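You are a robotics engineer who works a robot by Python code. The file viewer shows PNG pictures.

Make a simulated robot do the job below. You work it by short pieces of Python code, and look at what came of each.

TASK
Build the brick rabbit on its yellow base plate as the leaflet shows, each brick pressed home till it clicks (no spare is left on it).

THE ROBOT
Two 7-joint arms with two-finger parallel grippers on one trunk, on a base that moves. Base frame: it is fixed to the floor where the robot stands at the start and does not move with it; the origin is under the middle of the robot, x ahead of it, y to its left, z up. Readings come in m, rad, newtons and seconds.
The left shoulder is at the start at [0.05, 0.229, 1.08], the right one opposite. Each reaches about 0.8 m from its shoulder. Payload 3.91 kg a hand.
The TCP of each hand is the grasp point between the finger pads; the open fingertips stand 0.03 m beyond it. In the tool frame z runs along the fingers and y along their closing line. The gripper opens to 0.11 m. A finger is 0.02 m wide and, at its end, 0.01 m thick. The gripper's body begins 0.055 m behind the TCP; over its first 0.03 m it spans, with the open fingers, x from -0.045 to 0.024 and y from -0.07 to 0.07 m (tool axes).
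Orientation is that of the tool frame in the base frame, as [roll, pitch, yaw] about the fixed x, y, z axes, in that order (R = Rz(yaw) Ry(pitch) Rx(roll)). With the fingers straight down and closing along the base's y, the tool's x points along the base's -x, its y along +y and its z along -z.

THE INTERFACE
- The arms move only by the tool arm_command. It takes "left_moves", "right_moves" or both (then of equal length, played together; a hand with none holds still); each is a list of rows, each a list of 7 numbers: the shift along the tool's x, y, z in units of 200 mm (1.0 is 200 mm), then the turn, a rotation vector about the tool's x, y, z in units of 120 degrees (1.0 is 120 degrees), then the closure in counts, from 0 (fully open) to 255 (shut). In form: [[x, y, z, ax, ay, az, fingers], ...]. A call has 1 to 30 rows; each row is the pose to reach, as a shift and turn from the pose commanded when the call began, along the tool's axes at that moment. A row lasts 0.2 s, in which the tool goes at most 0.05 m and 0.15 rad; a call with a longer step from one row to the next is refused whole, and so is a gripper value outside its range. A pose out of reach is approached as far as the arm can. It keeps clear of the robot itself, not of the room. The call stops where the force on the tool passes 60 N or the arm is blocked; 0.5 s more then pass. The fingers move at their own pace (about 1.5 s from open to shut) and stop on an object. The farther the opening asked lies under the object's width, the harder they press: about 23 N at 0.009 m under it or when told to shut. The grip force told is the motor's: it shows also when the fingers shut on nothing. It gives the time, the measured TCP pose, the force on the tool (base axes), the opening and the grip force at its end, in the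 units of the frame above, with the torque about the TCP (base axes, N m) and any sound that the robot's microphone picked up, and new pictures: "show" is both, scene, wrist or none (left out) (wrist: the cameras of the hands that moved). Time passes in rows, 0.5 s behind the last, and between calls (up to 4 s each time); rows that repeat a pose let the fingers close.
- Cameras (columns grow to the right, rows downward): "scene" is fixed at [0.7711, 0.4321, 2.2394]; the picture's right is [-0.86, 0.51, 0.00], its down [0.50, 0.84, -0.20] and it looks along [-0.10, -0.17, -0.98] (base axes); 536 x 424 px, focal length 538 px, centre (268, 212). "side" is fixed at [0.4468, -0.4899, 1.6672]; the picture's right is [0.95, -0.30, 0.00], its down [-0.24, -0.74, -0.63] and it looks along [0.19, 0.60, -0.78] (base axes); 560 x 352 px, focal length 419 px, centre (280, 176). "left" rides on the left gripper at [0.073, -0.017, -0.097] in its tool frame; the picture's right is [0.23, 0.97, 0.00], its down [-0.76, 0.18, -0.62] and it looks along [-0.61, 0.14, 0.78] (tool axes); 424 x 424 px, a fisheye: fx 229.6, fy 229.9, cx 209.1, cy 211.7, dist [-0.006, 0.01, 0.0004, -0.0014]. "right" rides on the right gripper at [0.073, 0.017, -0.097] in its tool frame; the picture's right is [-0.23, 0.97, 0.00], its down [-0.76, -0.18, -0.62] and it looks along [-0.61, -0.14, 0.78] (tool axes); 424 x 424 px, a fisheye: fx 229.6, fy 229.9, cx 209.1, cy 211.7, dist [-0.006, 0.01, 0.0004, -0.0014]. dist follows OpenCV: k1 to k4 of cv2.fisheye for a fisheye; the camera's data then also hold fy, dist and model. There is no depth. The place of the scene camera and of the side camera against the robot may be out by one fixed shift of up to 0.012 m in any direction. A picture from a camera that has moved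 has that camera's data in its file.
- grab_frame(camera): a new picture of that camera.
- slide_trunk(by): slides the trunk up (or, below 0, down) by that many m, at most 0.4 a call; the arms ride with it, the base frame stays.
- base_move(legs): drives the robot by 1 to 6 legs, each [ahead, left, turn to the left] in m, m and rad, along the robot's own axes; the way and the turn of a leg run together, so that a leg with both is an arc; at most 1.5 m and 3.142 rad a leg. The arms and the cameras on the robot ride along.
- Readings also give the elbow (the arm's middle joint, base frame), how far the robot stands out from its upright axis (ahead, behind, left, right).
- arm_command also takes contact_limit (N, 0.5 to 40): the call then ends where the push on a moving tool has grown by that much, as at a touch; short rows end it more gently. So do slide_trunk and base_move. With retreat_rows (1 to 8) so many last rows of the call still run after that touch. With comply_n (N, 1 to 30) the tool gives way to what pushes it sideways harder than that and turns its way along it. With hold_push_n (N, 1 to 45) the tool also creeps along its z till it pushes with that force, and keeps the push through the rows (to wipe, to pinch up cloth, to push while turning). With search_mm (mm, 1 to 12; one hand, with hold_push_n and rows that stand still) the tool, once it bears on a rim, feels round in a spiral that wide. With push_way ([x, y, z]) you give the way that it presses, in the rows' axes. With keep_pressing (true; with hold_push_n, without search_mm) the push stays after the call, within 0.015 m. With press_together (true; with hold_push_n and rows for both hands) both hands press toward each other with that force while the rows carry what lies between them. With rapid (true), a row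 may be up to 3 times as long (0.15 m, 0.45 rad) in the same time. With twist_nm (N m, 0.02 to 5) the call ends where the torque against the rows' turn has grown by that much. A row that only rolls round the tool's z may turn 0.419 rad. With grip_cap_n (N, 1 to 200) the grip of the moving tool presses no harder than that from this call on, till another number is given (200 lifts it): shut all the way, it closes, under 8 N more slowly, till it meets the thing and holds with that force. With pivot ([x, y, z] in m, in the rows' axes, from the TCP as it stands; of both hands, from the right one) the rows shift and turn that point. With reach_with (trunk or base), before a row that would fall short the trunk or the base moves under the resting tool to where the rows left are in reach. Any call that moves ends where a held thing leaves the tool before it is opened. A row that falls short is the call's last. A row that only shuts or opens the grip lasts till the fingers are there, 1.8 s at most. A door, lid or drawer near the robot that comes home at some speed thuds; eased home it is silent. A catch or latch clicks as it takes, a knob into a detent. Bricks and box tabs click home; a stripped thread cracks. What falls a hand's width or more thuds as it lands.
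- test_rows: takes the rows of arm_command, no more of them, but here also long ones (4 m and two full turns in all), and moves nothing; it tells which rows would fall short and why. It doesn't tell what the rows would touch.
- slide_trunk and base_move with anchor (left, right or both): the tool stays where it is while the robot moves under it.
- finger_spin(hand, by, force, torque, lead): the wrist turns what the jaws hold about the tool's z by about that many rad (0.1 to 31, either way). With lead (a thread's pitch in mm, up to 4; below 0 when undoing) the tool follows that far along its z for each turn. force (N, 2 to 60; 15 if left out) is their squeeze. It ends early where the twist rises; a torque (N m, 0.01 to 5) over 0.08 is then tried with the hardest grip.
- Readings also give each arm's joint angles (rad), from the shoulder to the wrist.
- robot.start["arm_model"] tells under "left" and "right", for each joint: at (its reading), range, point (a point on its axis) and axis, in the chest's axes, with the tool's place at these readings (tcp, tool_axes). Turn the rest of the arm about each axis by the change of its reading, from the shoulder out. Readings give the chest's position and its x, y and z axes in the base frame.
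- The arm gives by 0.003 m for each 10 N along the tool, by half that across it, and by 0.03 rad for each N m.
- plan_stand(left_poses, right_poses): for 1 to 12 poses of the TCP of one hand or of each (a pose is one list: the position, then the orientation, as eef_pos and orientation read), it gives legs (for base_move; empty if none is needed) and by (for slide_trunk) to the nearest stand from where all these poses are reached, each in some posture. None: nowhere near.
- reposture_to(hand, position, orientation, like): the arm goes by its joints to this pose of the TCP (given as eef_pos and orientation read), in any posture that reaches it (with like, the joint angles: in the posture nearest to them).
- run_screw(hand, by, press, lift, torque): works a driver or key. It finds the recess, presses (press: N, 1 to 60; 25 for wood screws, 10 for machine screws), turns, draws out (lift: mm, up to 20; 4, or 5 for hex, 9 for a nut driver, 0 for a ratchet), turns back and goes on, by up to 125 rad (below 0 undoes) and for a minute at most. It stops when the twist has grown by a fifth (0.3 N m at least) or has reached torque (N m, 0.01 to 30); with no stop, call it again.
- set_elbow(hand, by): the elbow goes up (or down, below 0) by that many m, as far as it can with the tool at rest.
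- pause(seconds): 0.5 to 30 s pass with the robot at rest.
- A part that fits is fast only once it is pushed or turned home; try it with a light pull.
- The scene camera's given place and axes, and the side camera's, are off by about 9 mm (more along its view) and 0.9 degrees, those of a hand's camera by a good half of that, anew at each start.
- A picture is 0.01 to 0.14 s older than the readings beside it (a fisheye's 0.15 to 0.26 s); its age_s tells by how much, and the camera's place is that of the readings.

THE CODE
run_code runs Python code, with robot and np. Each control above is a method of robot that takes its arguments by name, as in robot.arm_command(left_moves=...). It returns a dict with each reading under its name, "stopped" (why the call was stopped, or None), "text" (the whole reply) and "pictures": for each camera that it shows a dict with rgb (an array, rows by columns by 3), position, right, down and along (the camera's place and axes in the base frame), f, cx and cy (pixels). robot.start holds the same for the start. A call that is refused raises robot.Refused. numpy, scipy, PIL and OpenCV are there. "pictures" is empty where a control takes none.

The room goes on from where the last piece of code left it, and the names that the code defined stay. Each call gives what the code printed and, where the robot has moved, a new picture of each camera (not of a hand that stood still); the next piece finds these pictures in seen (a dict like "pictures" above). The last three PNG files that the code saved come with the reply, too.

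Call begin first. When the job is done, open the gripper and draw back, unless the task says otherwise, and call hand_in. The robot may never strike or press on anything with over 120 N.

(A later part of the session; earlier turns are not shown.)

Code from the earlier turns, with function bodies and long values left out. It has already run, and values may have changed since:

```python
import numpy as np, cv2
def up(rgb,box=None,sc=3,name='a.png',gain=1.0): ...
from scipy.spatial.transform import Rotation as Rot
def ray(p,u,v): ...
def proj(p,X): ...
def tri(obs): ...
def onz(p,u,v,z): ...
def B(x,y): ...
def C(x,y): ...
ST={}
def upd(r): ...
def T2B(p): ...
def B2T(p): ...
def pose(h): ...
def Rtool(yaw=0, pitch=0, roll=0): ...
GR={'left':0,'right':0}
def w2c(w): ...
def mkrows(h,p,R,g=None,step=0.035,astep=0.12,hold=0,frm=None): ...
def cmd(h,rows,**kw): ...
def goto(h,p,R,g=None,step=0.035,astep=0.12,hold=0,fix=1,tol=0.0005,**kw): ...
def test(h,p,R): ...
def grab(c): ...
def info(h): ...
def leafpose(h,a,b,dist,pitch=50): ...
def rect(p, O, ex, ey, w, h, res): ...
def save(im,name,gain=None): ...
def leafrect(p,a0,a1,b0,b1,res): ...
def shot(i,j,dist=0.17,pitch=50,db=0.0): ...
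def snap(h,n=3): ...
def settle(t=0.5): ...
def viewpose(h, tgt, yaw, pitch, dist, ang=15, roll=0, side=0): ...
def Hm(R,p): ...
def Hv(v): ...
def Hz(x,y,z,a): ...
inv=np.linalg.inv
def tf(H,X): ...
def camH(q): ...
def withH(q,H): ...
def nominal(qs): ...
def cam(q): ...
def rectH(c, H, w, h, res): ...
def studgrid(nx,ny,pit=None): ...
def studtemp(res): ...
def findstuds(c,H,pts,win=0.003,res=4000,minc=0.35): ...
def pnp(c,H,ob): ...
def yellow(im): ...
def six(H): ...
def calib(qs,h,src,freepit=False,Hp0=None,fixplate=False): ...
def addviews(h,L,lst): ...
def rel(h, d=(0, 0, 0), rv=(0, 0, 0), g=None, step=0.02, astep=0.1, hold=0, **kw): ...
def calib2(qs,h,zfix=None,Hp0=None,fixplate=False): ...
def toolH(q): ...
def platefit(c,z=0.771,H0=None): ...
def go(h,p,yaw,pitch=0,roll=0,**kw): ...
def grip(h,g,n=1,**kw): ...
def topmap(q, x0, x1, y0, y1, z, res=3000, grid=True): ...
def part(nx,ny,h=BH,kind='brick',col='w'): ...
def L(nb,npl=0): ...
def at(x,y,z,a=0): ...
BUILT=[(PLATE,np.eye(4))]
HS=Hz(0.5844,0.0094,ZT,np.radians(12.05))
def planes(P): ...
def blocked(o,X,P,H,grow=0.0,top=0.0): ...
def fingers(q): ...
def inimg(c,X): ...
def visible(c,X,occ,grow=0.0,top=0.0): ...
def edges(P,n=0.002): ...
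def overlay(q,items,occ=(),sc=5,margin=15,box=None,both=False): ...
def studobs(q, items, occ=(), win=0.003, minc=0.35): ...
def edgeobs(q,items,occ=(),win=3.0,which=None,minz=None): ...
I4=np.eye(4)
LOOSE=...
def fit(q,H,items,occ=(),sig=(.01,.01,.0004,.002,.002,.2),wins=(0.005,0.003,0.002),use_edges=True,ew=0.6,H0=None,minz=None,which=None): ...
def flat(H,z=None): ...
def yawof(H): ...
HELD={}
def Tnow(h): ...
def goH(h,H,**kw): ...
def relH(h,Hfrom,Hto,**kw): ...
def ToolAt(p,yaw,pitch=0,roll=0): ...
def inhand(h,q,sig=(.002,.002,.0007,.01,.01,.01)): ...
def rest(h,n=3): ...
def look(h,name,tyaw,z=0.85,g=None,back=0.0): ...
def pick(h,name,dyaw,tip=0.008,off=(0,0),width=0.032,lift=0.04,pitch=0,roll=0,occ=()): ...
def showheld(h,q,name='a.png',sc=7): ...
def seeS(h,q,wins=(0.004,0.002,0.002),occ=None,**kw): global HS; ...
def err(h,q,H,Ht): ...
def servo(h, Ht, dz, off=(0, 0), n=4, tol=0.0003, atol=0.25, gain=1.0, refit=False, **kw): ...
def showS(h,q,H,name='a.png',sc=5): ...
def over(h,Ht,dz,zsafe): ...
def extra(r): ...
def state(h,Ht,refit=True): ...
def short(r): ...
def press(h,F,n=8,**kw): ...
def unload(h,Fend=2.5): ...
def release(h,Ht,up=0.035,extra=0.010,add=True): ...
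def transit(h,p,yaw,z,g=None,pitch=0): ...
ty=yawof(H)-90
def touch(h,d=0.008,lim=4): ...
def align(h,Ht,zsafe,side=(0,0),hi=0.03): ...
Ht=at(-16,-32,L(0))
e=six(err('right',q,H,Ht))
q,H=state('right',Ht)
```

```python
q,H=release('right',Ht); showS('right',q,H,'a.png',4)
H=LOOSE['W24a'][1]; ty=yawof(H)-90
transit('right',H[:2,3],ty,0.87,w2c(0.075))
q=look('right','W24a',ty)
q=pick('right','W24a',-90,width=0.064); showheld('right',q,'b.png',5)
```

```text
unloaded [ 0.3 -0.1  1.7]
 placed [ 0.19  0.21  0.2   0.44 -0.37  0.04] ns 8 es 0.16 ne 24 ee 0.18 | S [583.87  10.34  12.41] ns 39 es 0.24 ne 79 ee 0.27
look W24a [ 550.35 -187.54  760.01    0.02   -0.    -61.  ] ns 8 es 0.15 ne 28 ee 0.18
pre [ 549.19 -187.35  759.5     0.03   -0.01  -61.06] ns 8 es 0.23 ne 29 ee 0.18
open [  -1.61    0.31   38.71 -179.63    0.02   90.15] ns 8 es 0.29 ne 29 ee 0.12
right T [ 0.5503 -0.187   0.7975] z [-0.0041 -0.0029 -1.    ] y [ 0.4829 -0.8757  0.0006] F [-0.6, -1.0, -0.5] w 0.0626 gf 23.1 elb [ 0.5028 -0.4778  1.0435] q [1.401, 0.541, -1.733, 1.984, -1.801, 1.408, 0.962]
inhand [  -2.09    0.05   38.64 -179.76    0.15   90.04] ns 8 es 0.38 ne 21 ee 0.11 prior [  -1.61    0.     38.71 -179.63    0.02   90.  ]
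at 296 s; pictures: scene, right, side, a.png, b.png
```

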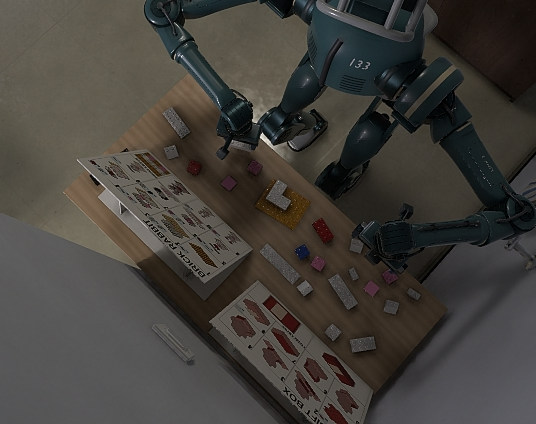

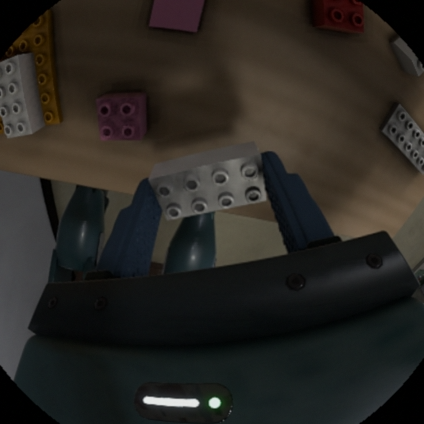

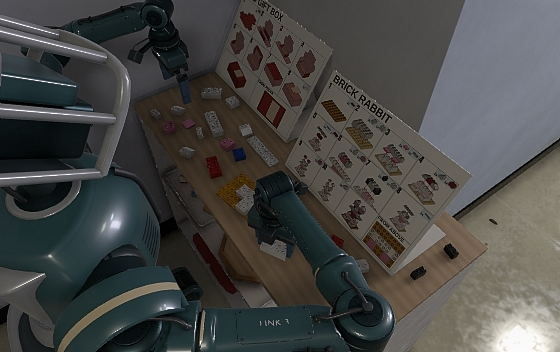

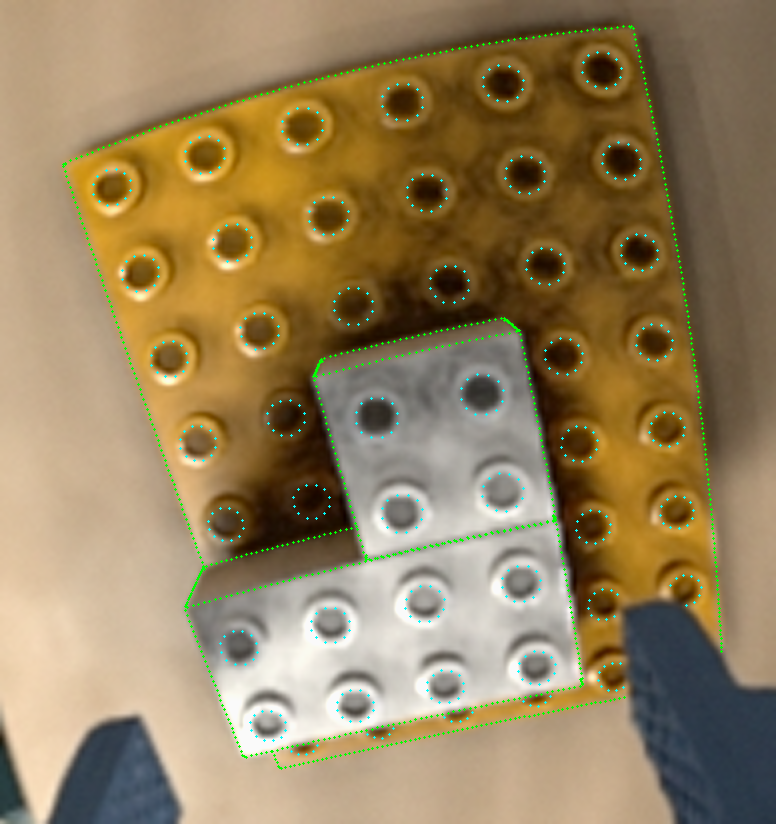

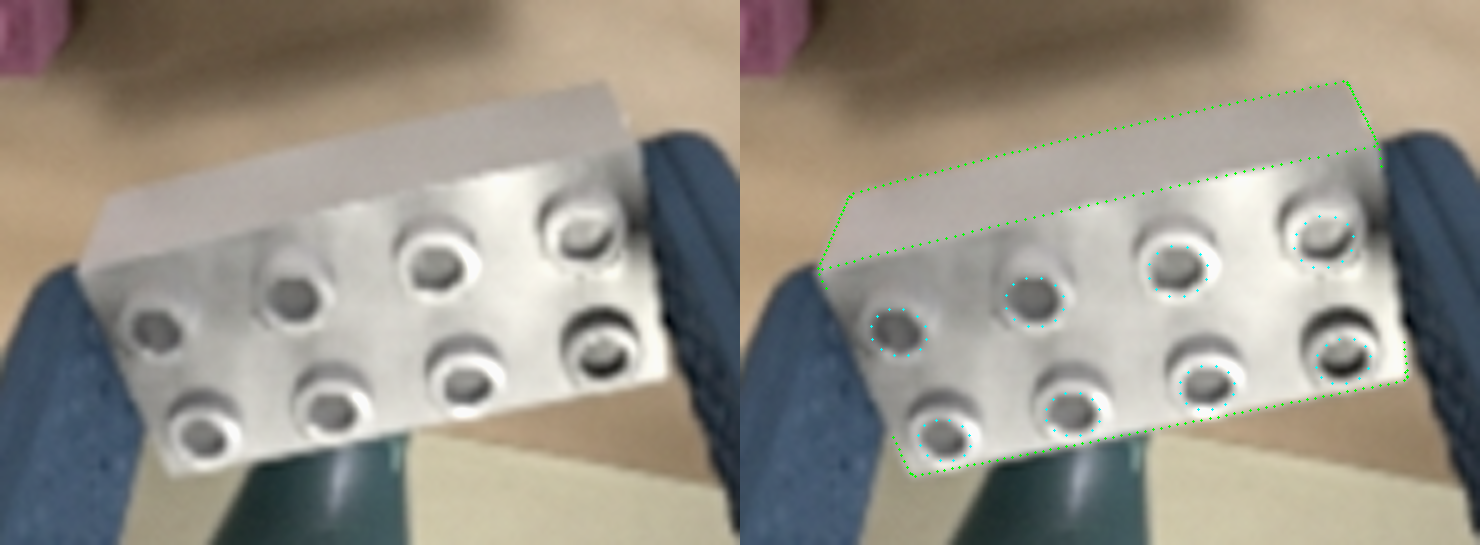

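```python
def servo(h,Ht,dz,off=(0,0),n=4,tol=0.00035,atol=0.3,refit=False,**kw):
    Hg=Hz(off[0],off[1],dz,0)@Ht
    for k in range(n+1):
        q=rest(h)
        if refit: inhand(h,q)
        H,t=seeS(h,q); E=err(h,q,H,Hg); e=six(E); print(' servo',e,t)
        if k==n or (np.linalg.norm(e[:2])<tol*1000 and abs(e[2])<0.8 and abs(e[5])<atol and np.abs(e[3:5]).max()<0.6): break
        T=toolH(q);G=HELD[h]['G']
        v=np.r_[E[:3,3],Rot.from_matrix(E[:3,:3]).as_rotvec()]
        v[:3]=np.sign(v[:3])*np.maximum(np.abs(v[:3])-0.0004,np.abs(v[:3])*0.55);v[3:]*=0.6 if k else 0.85
        v0=np.r_[E[:3,3],Rot.from_matrix(E[:3,:3]).as_rotvec()]
        D=inv(T)@H@Hg@Hv(v0-v)@inv(G);r=rel(h,D[:3,3],Rot.from_matrix(D[:3,:3]).as_rotvec(),step=0.005,contact_limit=4,**kw)
        if r['stopped']: q=rest(h);H,t=seeS(h,q);break
    return q,H
def align(h,Ht,zsafe,side=(0,0),hi=0.03):
    Hs=Hz(side[0],side[1],0,0)@Ht
    over(h,Hs,hi,zsafe)
    q,H=servo(h,Ht,hi-0.003,off=side,n=2,tol=0.0007)
    if side!=(0,0): q,H=servo(h,Ht,0.007,off=side,n=1)
    q,H=servo(h,Ht,0.0065,off=(side[0]*0.12,side[1]*0.12),n=6)
    return q,H
def seat(h,Ht,q,H,F,n=10):
    e=six(err(h,q,H,Ht))
    if np.linalg.norm(e[:2])>0.7 or abs(e[2]-6.5)>1.3 or abs(e[5])>0.6: print('not aligned',e);return False
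    touch(h); q,H=state(h,Ht); e=six(err(h,q,H,Ht))
    if np.linalg.norm(e[:2])>0.9 or e[2]>4.3: print('odd touch',e);return False
    r=press(h,F,n); q,H=state(h,Ht); e=six(err(h,q,H,Ht))
    return 'click' in r['text']
Ht=at(-16,32,L(0))
q,H=align('right',Ht,0.87,(0,0.002))
ok=seat('right',Ht,q,H,31,14)
if ok: q,H=release('right',Ht)
showS('right',q,H,'a.png',4)
```

```text
servo [-1.33  0.56  2.39  0.22  0.29  0.03] ns 16 es 0.17 ne 35 ee 0.40
 servo [-0.43 -0.52  1.18  0.03 -0.12 -0.08] ns 16 es 0.15 ne 36 ee 0.41
 servo [ 0.26 -0.02 -0.06  0.01 -0.18  0.04] ns 11 es 0.12 ne 37 ee 0.36
 servo [ 0.41 -0.05 20.08  0.   -0.15  0.01] ns 15 es 0.11 ne 35 ee 0.36
 servo [-0.46 -1.01  1.28 -0.07 -0.16  0.04] ns 9 es 0.30 ne 48 ee 0.66
 servo [-0.39  0.74  1.91 -0.04 -0.15  0.07] ns 9 es 0.25 ne 47 ee 0.68
 servo [-0.47  0.72 -0.17 -0.02 -0.13  0.07] ns 9 es 0.25 ne 47 ee 0.53
 servo [-0.28  0.46 -0.17 -0.1   0.31  0.12] ns 8 es 0.26 ne 44 ee 0.59
 servo [-0.17  0.34 -0.1  -0.16  0.34  0.08] ns 8 es 0.28 ne 47 ee 0.59
 servo [ 0.47 -0.46  0.14  0.05 -0.11  0.04] ns 8 es 0.29 ne 46 ee 0.56
 servo [ 0.35 -0.38 -0.04  0.04 -0.11  0.1 ] ns 8 es 0.25 ne 46 ee 0.57
 servo [-0.27  0.57  0.07  0.03 -0.1   0.08] ns 9 es 0.27 ne 46 ee 0.56
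not aligned [-0.27  0.81  6.57  0.03 -0.1   0.08]
at 313 s; pictures: scene, right, side, a.png
```

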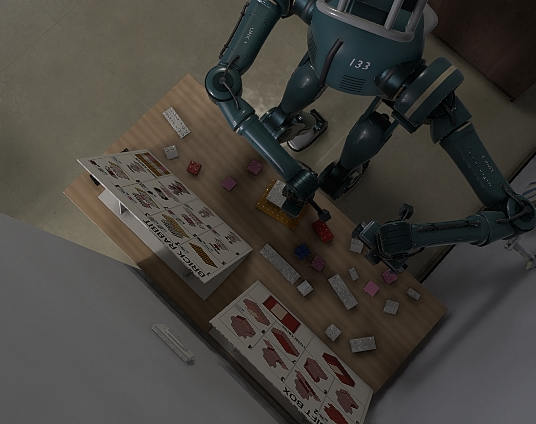

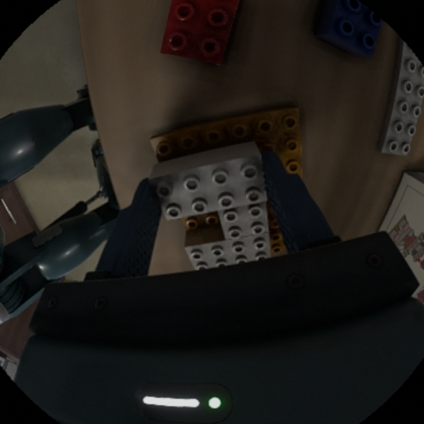

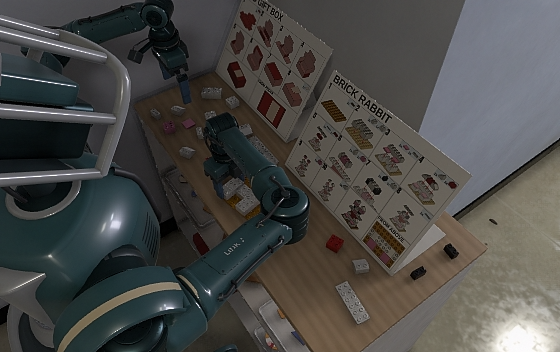

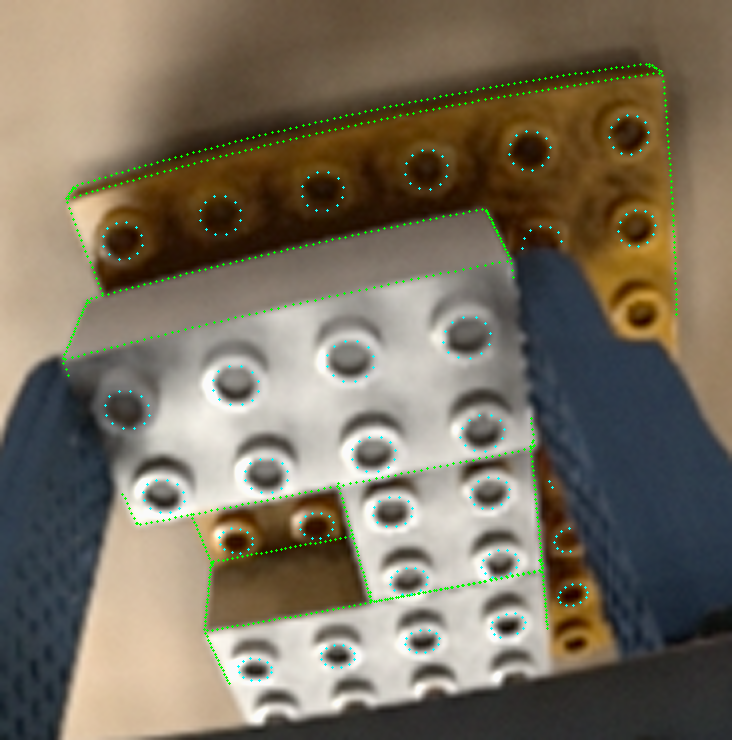

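```python
def servo(h,Ht,dz,off=(0,0),n=4,tol=0.00035,atol=0.3,refit=False,away=(0.0,0.0),fine=True,**kw):
    Hg=Hz(off[0],off[1],dz,0)@Ht
    for k in range(n+1):
        q=rest(h)
        if refit: inhand(h,q)
        H,t=seeS(h,q); E=err(h,q,H,Hg); e=six(E); print(' servo',e,t)
        if k==n or (np.linalg.norm(e[:2])<tol*1000 and abs(e[2])<0.8 and abs(e[5])<atol and np.abs(e[3:5]).max()<0.6): break
        T=toolH(q);G=HELD[h]['G']
        v0=np.r_[E[:3,3],Rot.from_matrix(E[:3,:3]).as_rotvec()];v=v0*np.array([.9,.9,.9,.7,.7,.8])
        Hn=H@Hg@Hv(v0-v)
        D=inv(T)@Hn@inv(G)
        aw=np.array([away[0] if away[0] else 0.001,away[1] if away[1] else 0.001,0.002])
        Hw=Hm(np.eye(3),H[:3,:3]@aw)@Hn@Hz(0,0,0,0.008)
        D1=inv(T)@Hw@inv(G)
        row=lambda D,f=1:[float(x) for x in list(D[:3,3]*f/0.2)+list(Rot.from_matrix(D[:3,:3]).as_rotvec()*f/(2*np.pi/3))+[GR[h]]]
        m=int(np.ceil(np.linalg.norm(D1[:3,3])/0.005))
        r=cmd(h,[row(D1,(i+1)/m) for i in range(m)]+[row(D1),row(D)],contact_limit=4)
        if r['stopped']: q=rest(h);H,t=seeS(h,q);break
    return q,H
def align(h,Ht,zsafe,side=(0,0),hi=0.03):
    Hs=Hz(side[0],side[1],0,0)@Ht;aw=(side[0]*0.6,side[1]*0.6)
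    over(h,Hs,hi,zsafe)
    q,H=servo(h,Ht,hi-0.003,off=side,n=2,tol=0.0007,away=aw)
    if side!=(0,0): q,H=servo(h,Ht,0.007,off=side,n=1,away=aw)
    q,H=servo(h,Ht,0.0065,off=(side[0]*0.1,side[1]*0.1),n=6,away=aw)
    return q,H
q,H=servo('right',Ht,0.0065,off=(0,0.0002),n=5,away=(0,0.0012))
ok=seat('right',Ht,q,H,31,14)
if ok: q,H=release('right',Ht)
showS('right',q,H,'a.png',4)
```

```text
servo [-0.24  0.56  0.02  0.06 -0.1   0.09] ns 9 es 0.27 ne 43 ee 0.56
 servo [ 0.35 -0.26  0.26  0.06 -0.1  -0.5 ] ns 9 es 0.25 ne 44 ee 0.62
 servo [-0.77 -0.64  0.15 -0.22  0.3   0.35] ns 8 es 0.24 ne 46 ee 0.48
 servo [ 0.82  1.56  0.25  0.18 -0.16 -0.02] ns 10 es 0.26 ne 46 ee 0.68
 servo [-0.38 -0.22  0.63  0.14 -0.07 -0.13] ns 9 es 0.26 ne 45 ee 0.39
 servo [-0.   -0.86 -0.57  0.15 -0.02 -0.09] ns 8 es 0.25 ne 45 ee 0.58
STOPPED right stopped in row 6 (right hand): the force on the tool changed by as much as was asked; the commanded pose now lies on the row's line, as far along as the tool got
 touch stopped in row 6 (right hand): the force on the tool changed
inhand [  -1.55    0.13   37.88 -179.3     0.22   89.93] ns 8 es 0.23 ne 20 ee 0.22 prior [  -1.61    0.     38.71 -179.63    0.02   90.  ]
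 state [ 0.7   0.64  4.13  0.65 -0.14  0.1 ] ns 12 es 0.22 ne 42 ee 0.56 F [-0.1, 0.8, 0.6] Tq [-0.03, 0.01, -0.01] S [583.34  11.39  12.24]
odd touch [ 0.7   0.64  4.13  0.65 -0.14  0.1 ]
at 324 s; pictures: scene, side, a.png
```

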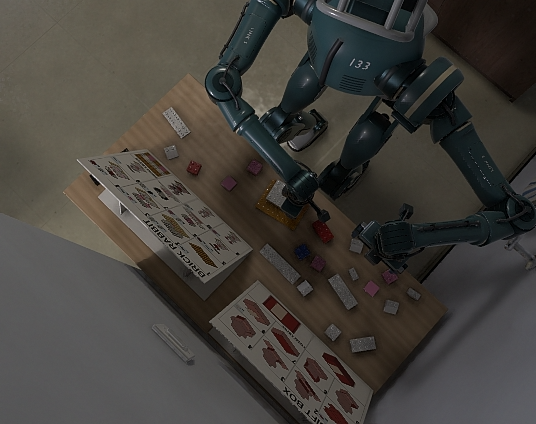

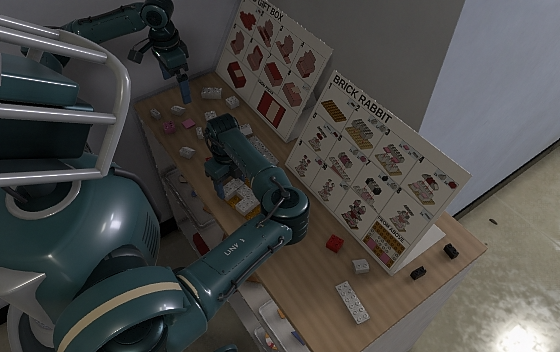

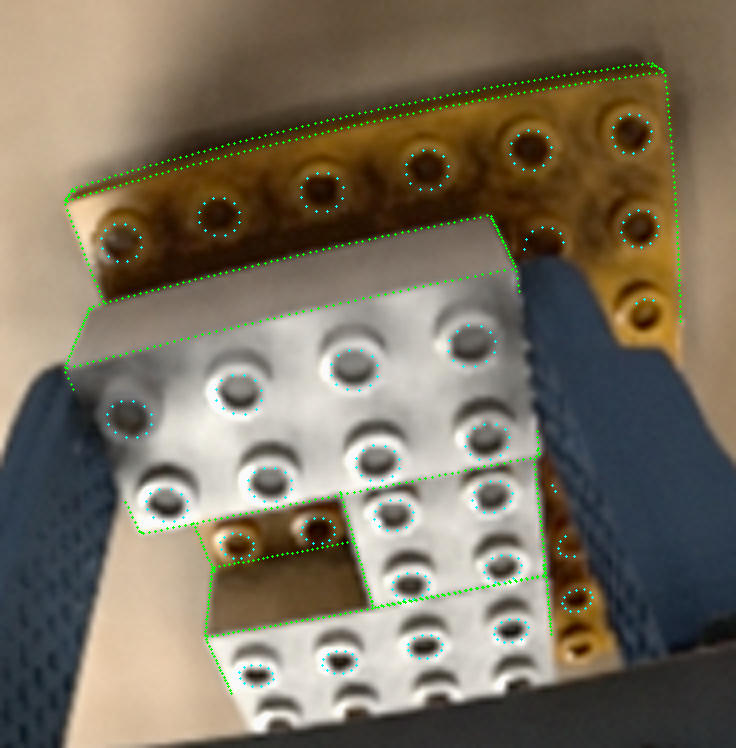

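```python
r=press('right',10,8); q,H=state('right',Ht)
```

```text
press 10 F [0.9, -0.2, 8.4] z 0.8078 
inhand [  -1.56    0.13   37.9  -179.32    0.23   89.94] ns 8 es 0.23 ne 20 ee 0.22 prior [  -1.61    0.     38.71 -179.63    0.02   90.  ]
 state [ 0.72  0.72  4.13  0.46 -0.2   0.14] ns 12 es 0.23 ne 43 ee 0.56 F [-0.1, -1.2, 9.6] Tq [-0.12, -0.06, 0.03] S [583.43  11.42  12.19]
at 326 s; pictures: scene, side
```

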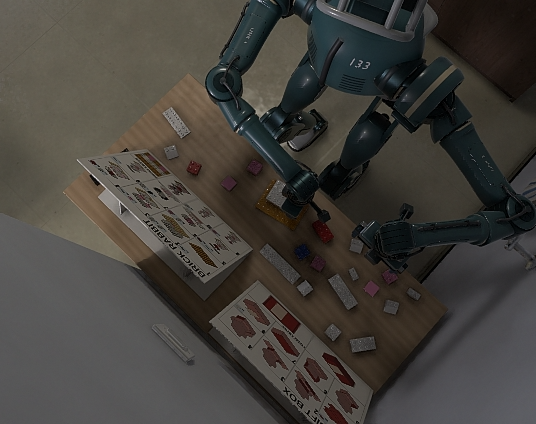

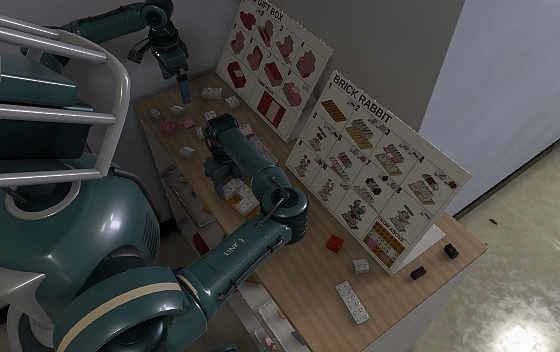

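```python
r=press('right',30,10,search_mm=2); q,H=state('right',Ht)
```

```text
press 30 F [-2.6, -0.2, 8.9] z 0.8085 the right tool went since the first touch: [0.001, 0.0023, -0.0001]
inhand [  -1.53    0.03   37.9  -179.21    0.02   89.99] ns 8 es 0.27 ne 20 ee 0.16 prior [  -1.61    0.     38.71 -179.63    0.02   90.  ]
 state [ 0.64  3.37  3.68  0.43  0.   -0.45] ns 8 es 0.19 ne 37 ee 0.54 F [-2.3, 0.4, 8.8] Tq [-0.07, -0.01, 0.03] S [584.99  10.33  11.52]
at 343 s; pictures: scene, side
```

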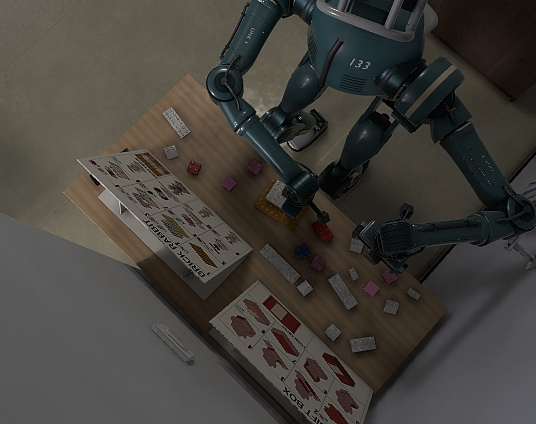

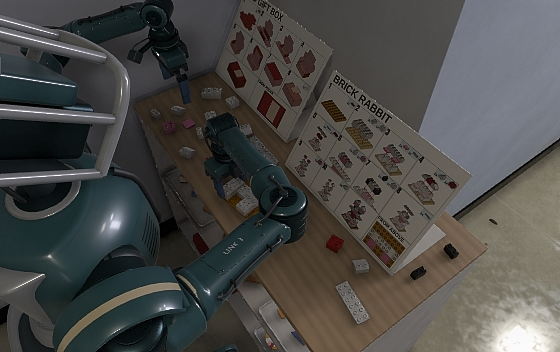

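```python
unload('right')
rel('right',(0,0,-0.006)); rel('right',(0.002,0,0))
def meas(h,Ht):
    q=rest(h,2);H,t=seeS(h,q,wins=(0.003,0.002));return six(err(h,q,H,Ht))
e0=meas('right',Ht);print(e0)
for d in [(0,0,0),(0,0,0),(.3,0,0),(.3,0,0),(.3,0,0),(.3,0,0),(-.3,0,0),(-.3,0,0),(-.3,0,0),(-.3,0,0),(0,.3,0),(0,.3,0),(0,.3,0),(0,-.3,0),(0,-.3,0),(0,-.3,0),(0,0,-1),(0,0,-1),(0,0,1),(0,0,1),(0,0,1),(0,0,-1)]:
    rel('right',np.array(d)*.001); e=meas('right',Ht); print(d,'->',(e-e0).round(2),ST['right_joint angles'],ST['chest position'][2]); e0=e
```

```text
unloaded [0.3 0.1 2.1]
[0.37 5.01 9.6  0.5  0.04 0.65]
(0, 0, 0) -> [-0.03 -0.07 -0.06 -0.03 -0.02 -0.02] [1.433, -0.213, -1.709, 1.299, -1.674, 1.435, -0.258] 1.0919
(0, 0, 0) -> [-0.02 -0.1  -0.1  -0.02  0.01  0.02] [1.433, -0.213, -1.709, 1.299, -1.674, 1.435, -0.258] 1.0919
(0.3, 0, 0) -> [-0.03  0.12  0.1   0.06 -0.01  0.07] [1.433, -0.213, -1.709, 1.299, -1.674, 1.435, -0.258] 1.0919
(0.3, 0, 0) -> [ 0.05 -0.07 -0.07  0.02 -0.02 -0.04] [1.433, -0.213, -1.709, 1.299, -1.674, 1.435, -0.258] 1.0919
(0.3, 0, 0) -> [ 0.02 -0.11 -0.96 -0.11  0.1  -0.05] [1.431, -0.213, -1.71, 1.297, -1.674, 1.433, -0.258] 1.0919
(0.3, 0, 0) -> [ 0.45  1.59  0.09  0.02 -0.02  0.  ] [1.431, -0.218, -1.71, 1.29, -1.674, 1.435, -0.262] 1.0919
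(-0.3, 0, 0) -> [ 0.07 -0.01  0.03 -0.02  0.01 -0.07] [1.431, -0.218, -1.71, 1.29, -1.674, 1.435, -0.262] 1.0919
(-0.3, 0, 0) -> [ 0.55 -0.91  0.88  0.05  0.03  0.03] [1.433, -0.215, -1.709, 1.292, -1.672, 1.435, -0.262] 1.0919
(-0.3, 0, 0) -> [-0.06 -0.04 -0.06 -0.03  0.   -0.03] [1.433, -0.215, -1.709, 1.292, -1.672, 1.435, -0.262] 1.0919
(-0.3, 0, 0) -> [-0.84 -0.64 -0.11  0.02  0.02  0.04] [1.433, -0.213, -1.71, 1.297, -1.674, 1.435, -0.26] 1.0919
(0, 0.3, 0) -> [ 0.56 -1.    0.05  0.05 -0.01  0.05] [1.433, -0.211, -1.709, 1.299, -1.674, 1.435, -0.262] 1.0919
(0, 0.3, 0) -> [-0.03 -0.03 -0.02  0.02 -0.02  0.03] [1.433, -0.211, -1.709, 1.299, -1.674, 1.435, -0.262] 1.0919
(0, 0.3, 0) -> [-0.01  0.01  0.05 -0.04  0.01  0.  ] [1.433, -0.211, -1.709, 1.299, -1.674, 1.435, -0.262] 1.0919
(0, -0.3, 0) -> [ 0.02 -0.09 -0.08  0.01 -0.02  0.  ] [1.433, -0.211, -1.709, 1.299, -1.674, 1.435, -0.262] 1.0919
(0, -0.3, 0) -> [-0.53  1.29  0.04 -0.06 -0.02 -0.07] [1.433, -0.213, -1.71, 1.297, -1.674, 1.435, -0.26] 1.0919
(0, -0.3, 0) -> [-0.01  0.01  0.06 -0.02  0.01  0.01] [1.433, -0.213, -1.71, 1.297, -1.674, 1.435, -0.26] 1.0919
(0, 0, -1) -> [ 0.04 -0.27  0.96  0.15  0.    0.07] [1.435, -0.213, -1.709, 1.299, -1.672, 1.436, -0.258] 1.0919
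(0, 0, -1) -> [ 0.01  0.01  1.02 -0.04  0.05 -0.08] [1.436, -0.213, -1.707, 1.299, -1.67, 1.438, -0.258] 1.0919
(0, 0, 1) -> [ 0.07 -0.02 -1.1   0.01 -0.04  0.04] [1.435, -0.213, -1.709, 1.299, -1.672, 1.436, -0.26] 1.0919
(0, 0, 1) -> [-0.08  0.09 -1.19 -0.02  0.01  0.  ] [1.433, -0.213, -1.71, 1.297, -1.674, 1.435, -0.26] 1.0919
(0, 0, 1) -> [ 0.01  0.13 -0.89 -0.08 -0.05  0.02] [1.431, -0.213, -1.712, 1.297, -1.676, 1.433, -0.26] 1.0919
(0, 0, -1) -> [ 0.44 -1.07  1.01  0.04  0.02  0.  ] [1.433, -0.211, -1.71, 1.299, -1.674, 1.435, -0.262] 1.0919
at 370 s; pictures: scene, right, side
```

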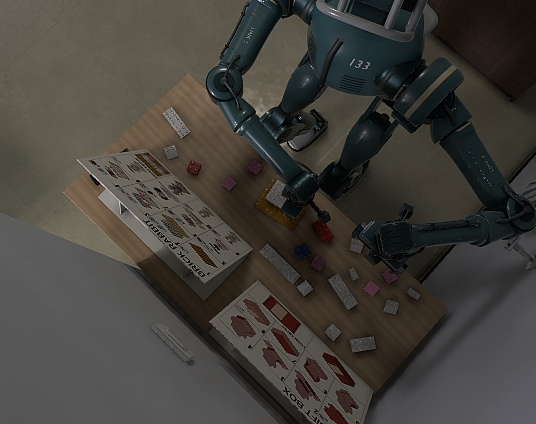

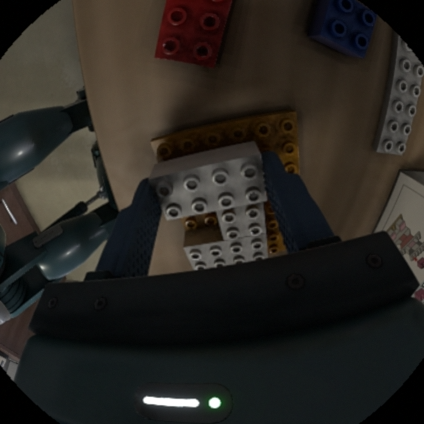

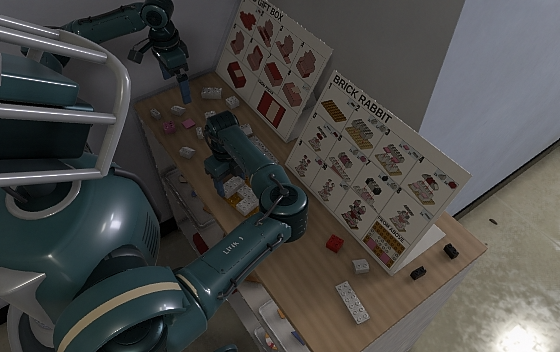

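```python
rng=np.random.default_rng(0)
def servo(h,Ht,dz,off=(0,0),n=4,tol=0.00035,atol=0.3,ztol=1.0,verbose=True,**kw):
    Hg=Hz(off[0],off[1],dz,0)@Ht;last=None
    for k in range(n+1):
        q=rest(h,2)
        H,t=seeS(h,q,wins=(0.004,0.002,0.002) if k==0 else (0.0025,0.002)); E=err(h,q,H,Hg); e=six(E)
        ok=np.linalg.norm(e[:2])<tol*1000 and abs(e[2])<ztol and abs(e[5])<atol and np.abs(e[3:5]).max()<0.6
        if verbose or ok or k==n: print(' servo',k,e,t)
        if k==n or ok: break
        T=toolH(q);G=HELD[h]['G']
        v0=np.r_[E[:3,3],Rot.from_matrix(E[:3,:3]).as_rotvec()];v=v0.copy()
        v[:3]=np.sign(v[:3])*np.maximum(np.abs(v[:3])-0.0005,np.abs(v[:3])*0.45);v[3:]*=0.5 if k else 0.85
        if k>0: v[2]+=rng.uniform(-.0005,.0005);v[3:]+=rng.uniform(-.001,.001,3)
        D=inv(T)@H@Hg@Hv(v0-v)@inv(G);big=np.linalg.norm(D[:3,3])>0.002
        r=rel(h,D[:3,3],Rot.from_matrix(D[:3,:3]).as_rotvec(),step=0.005,**(dict(contact_limit=4) if big else {}))
        if r['stopped']: q=rest(h);H,t=seeS(h,q);break
    return q,H
def trunk(by,**kw):
    r=upd(robot.slide_trunk(by=float(by),**kw));print(' trunk',by,r['stopped'],'chest',ST['chest position'][2],short(r)[:80] if 'heard' in r['text'] else '');return r
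q,H=servo('right',Ht,0.007,off=(0,0.0001),n=20)
print(ST['right_joint angles'])
trunk(-0.001); print(ST['right_joint angles'],meas('right',Ht))
```

```text
servo 0 [1.03 3.83 2.19 0.5  0.1  0.58] ns 8 es 0.35 ne 47 ee 0.68
 servo 1 [0.16 0.85 0.06 0.15 0.42 0.22] ns 8 es 0.28 ne 50 ee 0.62
 servo 2 [-0.13  1.18  0.12  0.18  0.1   0.17] ns 9 es 0.25 ne 46 ee 0.59
 servo 3 [-1.03  0.68  0.05  0.07  0.03  0.2 ] ns 9 es 0.24 ne 46 ee 0.60
 servo 4 [ 0.43  0.31  0.04 -0.26 -0.32  0.21] ns 8 es 0.26 ne 50 ee 0.57
 servo 5 [0.33 0.51 0.17 0.12 0.   0.2 ] ns 9 es 0.25 ne 48 ee 0.50
 servo 6 [ 0.32  0.42 -1.14  0.11  0.03  0.15] ns 8 es 0.22 ne 46 ee 0.47
 servo 7 [-0.58  0.02  0.04  0.2   0.01  0.12] ns 9 es 0.24 ne 49 ee 0.49
 servo 8 [-0.18 -0.38 -0.13 -0.17 -0.1  -0.16] ns 8 es 0.23 ne 50 ee 0.56
 servo 9 [-0.17  0.46 -0.42 -0.12 -0.09 -0.05] ns 8 es 0.23 ne 47 ee 0.55
 servo 10 [-0.15  0.59  0.72 -0.12 -0.15 -0.17] ns 9 es 0.30 ne 48 ee 0.48
 servo 11 [ 0.42 -0.39  0.61 -0.1  -0.13 -0.08] ns 8 es 0.24 ne 50 ee 0.58
 servo 12 [-0.21  0.5  -0.53 -0.08 -0.06 -0.07] ns 8 es 0.25 ne 47 ee 0.59
 servo 13 [ 0.38 -0.25  0.77  0.2   0.06  0.19] ns 9 es 0.26 ne 46 ee 0.48
 servo 14 [ 0.31 -0.06  0.91  0.2   0.06  0.17] ns 9 es 0.26 ne 45 ee 0.44
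[1.433, -0.201, -1.714, 1.311, -1.676, 1.435, -0.25]
 trunk -0.001 None chest 1.0919 
[1.431, -0.202, -1.716, 1.309, -1.676, 1.435, -0.248] [-0.32  0.93  7.05  0.21 -0.    0.22]
at 387 s; pictures: scene, right, side
```

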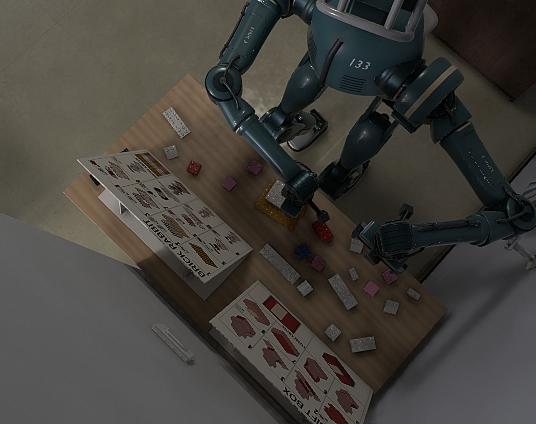

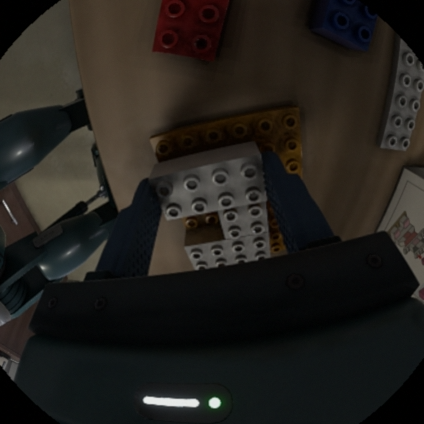

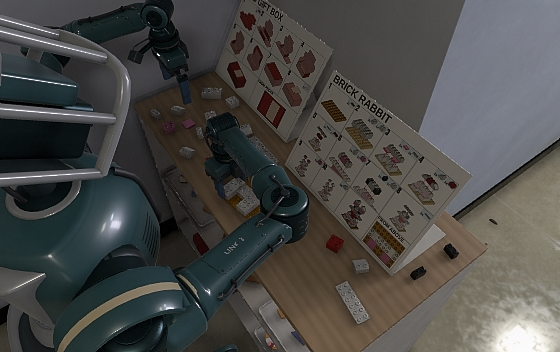

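```python
for by,kw in [(0.01,{}),(-0.004,{}),(-0.004,dict(contact_limit=3)),(0.004,{}),(-0.004,{})]:
    trunk(by,**kw); print(ST['right_joint angles'],meas('right',Ht),ST['trunk travel left (down, up)'])
```

```text
trunk 0.01 None chest 1.1023 
[1.428, -0.201, -1.717, 1.307, -1.681, 1.433, -0.251] [ 0.37  0.14 16.52  0.22  0.04  0.15] [-0.32, 0.183]
 trunk -0.004 None chest 1.0986 
[1.429, -0.204, -1.714, 1.307, -1.679, 1.436, -0.248] [-0.18  1.01 13.19  0.23  0.08  0.11] [-0.316, 0.187]
 trunk -0.004 None chest 1.0944 
[1.428, -0.202, -1.716, 1.307, -1.681, 1.433, -0.25] [0.23 0.11 8.76 0.19 0.04 0.2 ] [-0.312, 0.191]
 trunk 0.004 None chest 1.0944 
[1.435, -0.201, -1.71, 1.312, -1.676, 1.44, -0.248] [ 0.29  0.08 13.02  0.24  0.06  0.16] [-0.316, 0.187]
 trunk -0.004 None chest 1.0944 
[1.428, -0.202, -1.717, 1.307, -1.681, 1.433, -0.25] [0.11 0.15 8.55 0.17 0.06 0.13] [-0.312, 0.191]
at 394 s; pictures: scene, side
```

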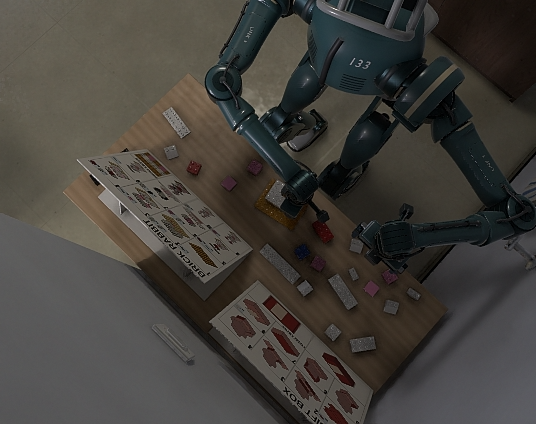

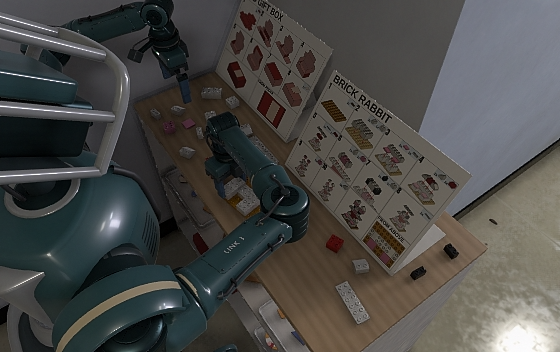

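```python
def vrel(h,dz,**kw):
    p,R=pose(h);return rel(h,R.T@[0,0,dz],**kw)
def enter(h,Ht,tries=8,off=(0,0),lat=0.55,zin=3.75):
    for k in range(tries):
        q,H=servo(h,Ht,0.0058,off=off,n=8,tol=0.0004,ztol=0.9,verbose=False)
        e=six(err(h,q,H,Ht))
        vrel(h,-(e[2]-2.2)*0.001,step=0.0012)
        q=rest(h,2);H,t=seeS(h,q,wins=(0.0025,0.002));e=six(err(h,q,H,Ht));F=ST[h+'_ft_force'];print(' down',e,'F',F)
        if np.linalg.norm(e[:2])<lat and e[2]<zin: return True
        vrel(h,0.0038)
    return False
def home(h,Ht,F,n=12):
    r=press(h,F,n); q,H=state(h,Ht)
    return 'click' in r['text']
print(six(HELD['right']['G']))
ok=enter('right',Ht,off=(0,0.0001))
if ok: ok=home('right',Ht,31,14)
if ok: q,H=release('right',Ht)
showS('right',q,H,'a.png',4)
```

```text
[  -1.53    0.03   37.9  -179.21    0.02   89.99]
 servo 2 [ 0.24  0.11 -0.38 -0.19  0.08  0.17] ns 8 es 0.24 ne 48 ee 0.55
 down [-0.12  0.71  3.95 -0.17  0.06  0.26] F [-0.6, 0.2, 2.5]
 servo 4 [ 0.3  -0.08  0.15  0.29  0.16 -0.01] ns 8 es 0.21 ne 46 ee 0.53
 down [-0.01  0.75  3.92  0.2   0.13 -0.05] F [-1.2, -0.7, 4.0]
 servo 0 [ 0.16  0.13 -0.    0.33  0.11  0.07] ns 8 es 0.15 ne 46 ee 0.60
 down [-0.06 -0.07  3.41  0.4   0.14  0.08] F [-0.7, 0.1, 2.7]
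 press 31 F [-1.6, -5.2, 30.5] z 0.8008 heard: click
inhand [  -1.91   -0.     35.62 -179.48    0.06   90.08] ns 8 es 0.30 ne 20 ee 0.16 prior [  -1.61    0.     38.71 -179.63    0.02   90.  ]
 state [-0.05 -0.17 -0.1   0.34 -0.    0.12] ns 12 es 0.40 ne 36 ee 0.57 F [-2.0, -4.6, 30.5] Tq [-0.19, 0.11, -0.02] S [586.1    8.98  11.12]
 unloaded [-1.2  0.7  1.7]
 placed [ 0.23  0.35  0.5   0.46 -0.43  0.19] ns 8 es 0.15 ne 28 ee 0.19 | S [589.74   8.91  10.72] ns 29 es 0.18 ne 77 ee 0.41
at 420 s; pictures: scene, right, side, a.png
```

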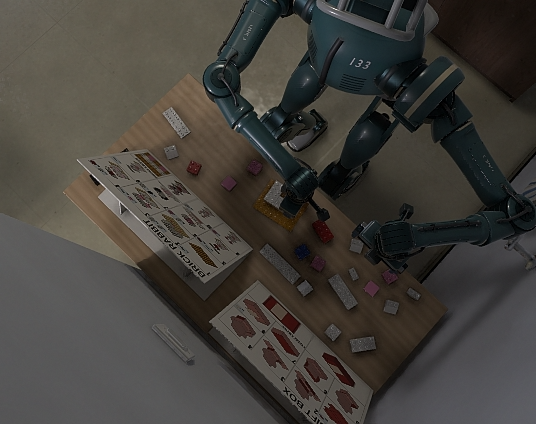

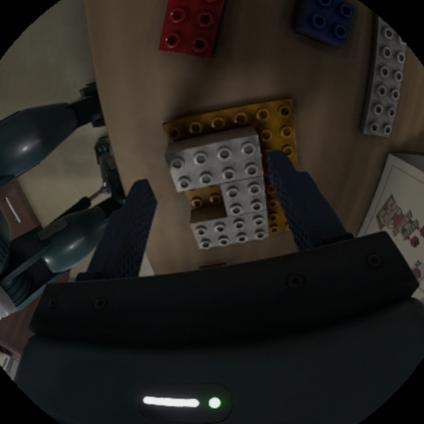

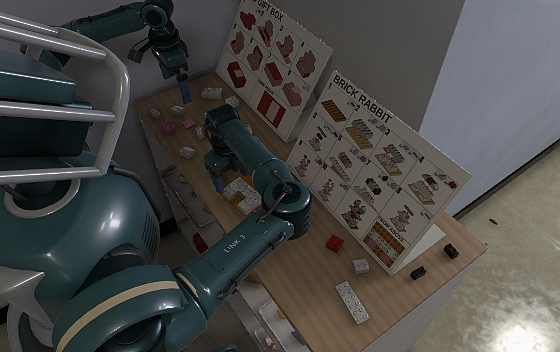

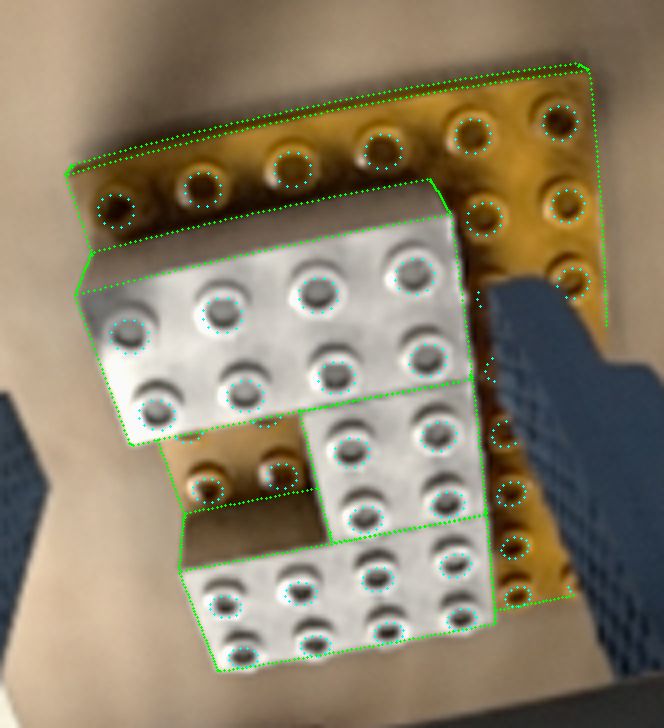

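```python
info('right')
H=LOOSE['Tr'][1]; ty=yawof(H)
transit('right',H[:2,3],ty,0.87,w2c(0.046))
q=look('right','Tr',ty)
q=pick('right','Tr',0,tip=0.0012); showheld('right',q,'b.png',7)
```

```text
right T [0.5632 0.0399 0.8354] z [-0.0002 -0.0072 -1.    ] y [ 0.9804  0.1969 -0.0016] F [-0.7, -0.7, 0.5] w 0.0724 gf 0.0 elb [ 0.5291 -0.2577  1.0623] q [1.466, -0.194, -1.684, 1.326, -1.649, 1.464, -0.243]
look Tr [ 649.34 -138.75  759.71   -0.      0.      2.81] ns 0 es 0.00 ne 17 ee 0.04
pre [ 648.12 -139.18  759.59   -0.      0.      2.63] ns 0 es 0.00 ne 20 ee 0.11
open [   0.04    1.7    31.06 -179.91   -0.09 -179.95] ns 0 es 0.00 ne 20 ee 0.20
right T [ 0.6497 -0.1411  0.7908] z [ 0.0021 -0.0015 -1.    ] y [-0.0456  0.999  -0.0016] F [-0.3, -0.7, -0.2] w 0.0308 gf 22.6 elb [ 0.5286 -0.4084  1.0455] q [1.417, 0.304, -1.726, 1.501, -1.707, 1.363, -1.97]
inhand [   0.26   -0.18   31.23 -179.8    -0.22 -179.81] ns 0 es 0.00 ne 8 ee 0.22 prior [   0.04    0.     31.06 -179.91   -0.09 -180.  ]
at 431 s; pictures: scene, right, side, b.png
```

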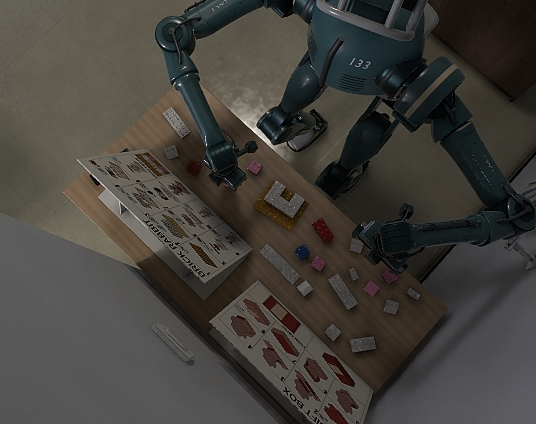

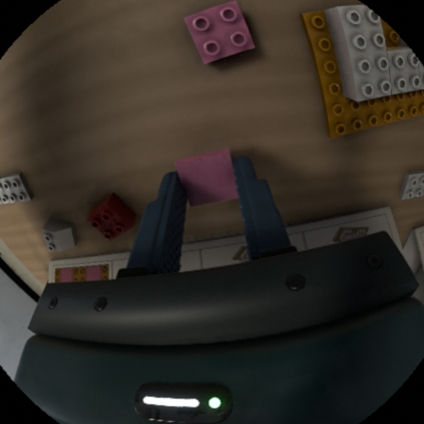

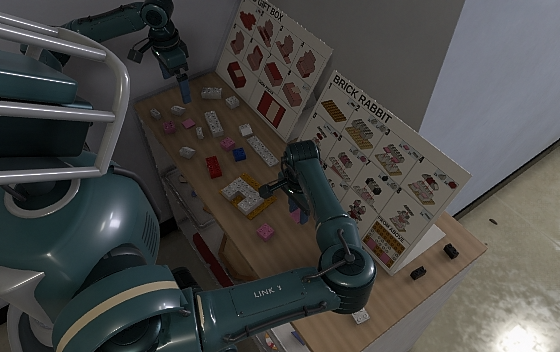

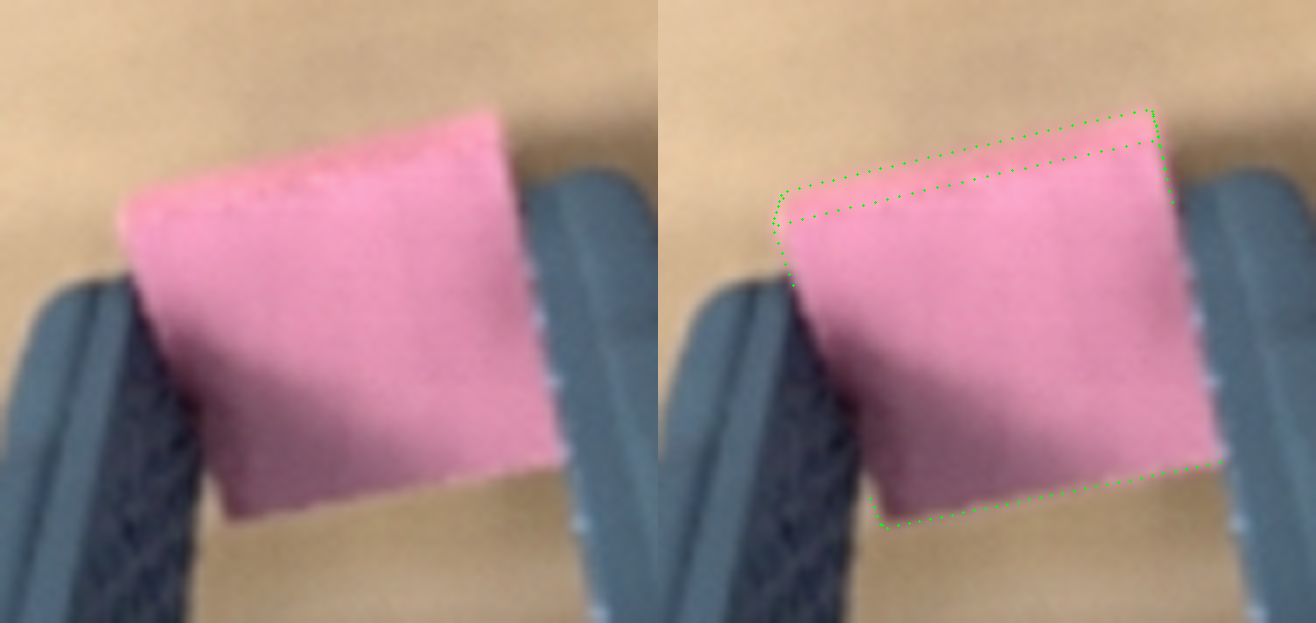

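```python
YC={'right':0.0001,'left':0.0}
def inhand(h,q,sig=(.002,.002,.0007,.01,.01,.005)):
    d=HELD[h];T=toolH(q);sig=list(sig);G0=d['G0'].copy();G0[1,3]+=YC[h]*0
    ax=int(np.argmax(np.abs(G0[1,:3])));sig[ax]=0.00025
    H,t=fit(q,T@d['G'],[(d['P'],I4)],sig=sig,wins=(0.003,0.002,0.002),H0=T@Hm(np.eye(3),[0,YC[h],0])@G0);d['G']=inv(T)@H
    print(' inhand',six(d['G']),t);return H
def approach(h,Ht,zsafe,side=(0,0),hi=0.03):
    Hs=Hz(side[0],side[1],0,0)@Ht
    over(h,Hs,hi,zsafe)
    q,H=servo(h,Ht,hi-0.003,off=side,n=3,tol=0.0008,ztol=1.5)
    inhand(h,q)
    q,H=servo(h,Ht,0.008,off=side,n=1,tol=0.0008,ztol=1.5)
    return q,H
Ht=at(-32,-32,L(1))
q,H=approach('right',Ht,0.88); showS('right',q,H,'a.png',4)
```

```text
servo 0 [-1.89 -1.03  4.65  0.06  0.18  0.49] ns 15 es 0.24 ne 74 ee 0.27
 servo 1 [-1.08 -0.61  0.88 -0.42 -0.12 -0.06] ns 14 es 0.22 ne 77 ee 0.27
 servo 2 [-0.22 -0.12  0.04 -0.01  0.19  0.01] ns 15 es 0.24 ne 81 ee 0.30
 inhand [   0.35    0.12   30.96 -179.87   -0.18 -179.95] ns 0 es 0.00 ne 8 ee 0.19
 servo 0 [-0.3   0.16 19.32 -0.09  0.12  0.12] ns 15 es 0.24 ne 79 ee 0.36
 servo 1 [-0.04  0.17  0.85  0.32 -0.35  0.13] ns 16 es 0.26 ne 82 ee 0.34
at 439 s; pictures: scene, right, side, a.png
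```

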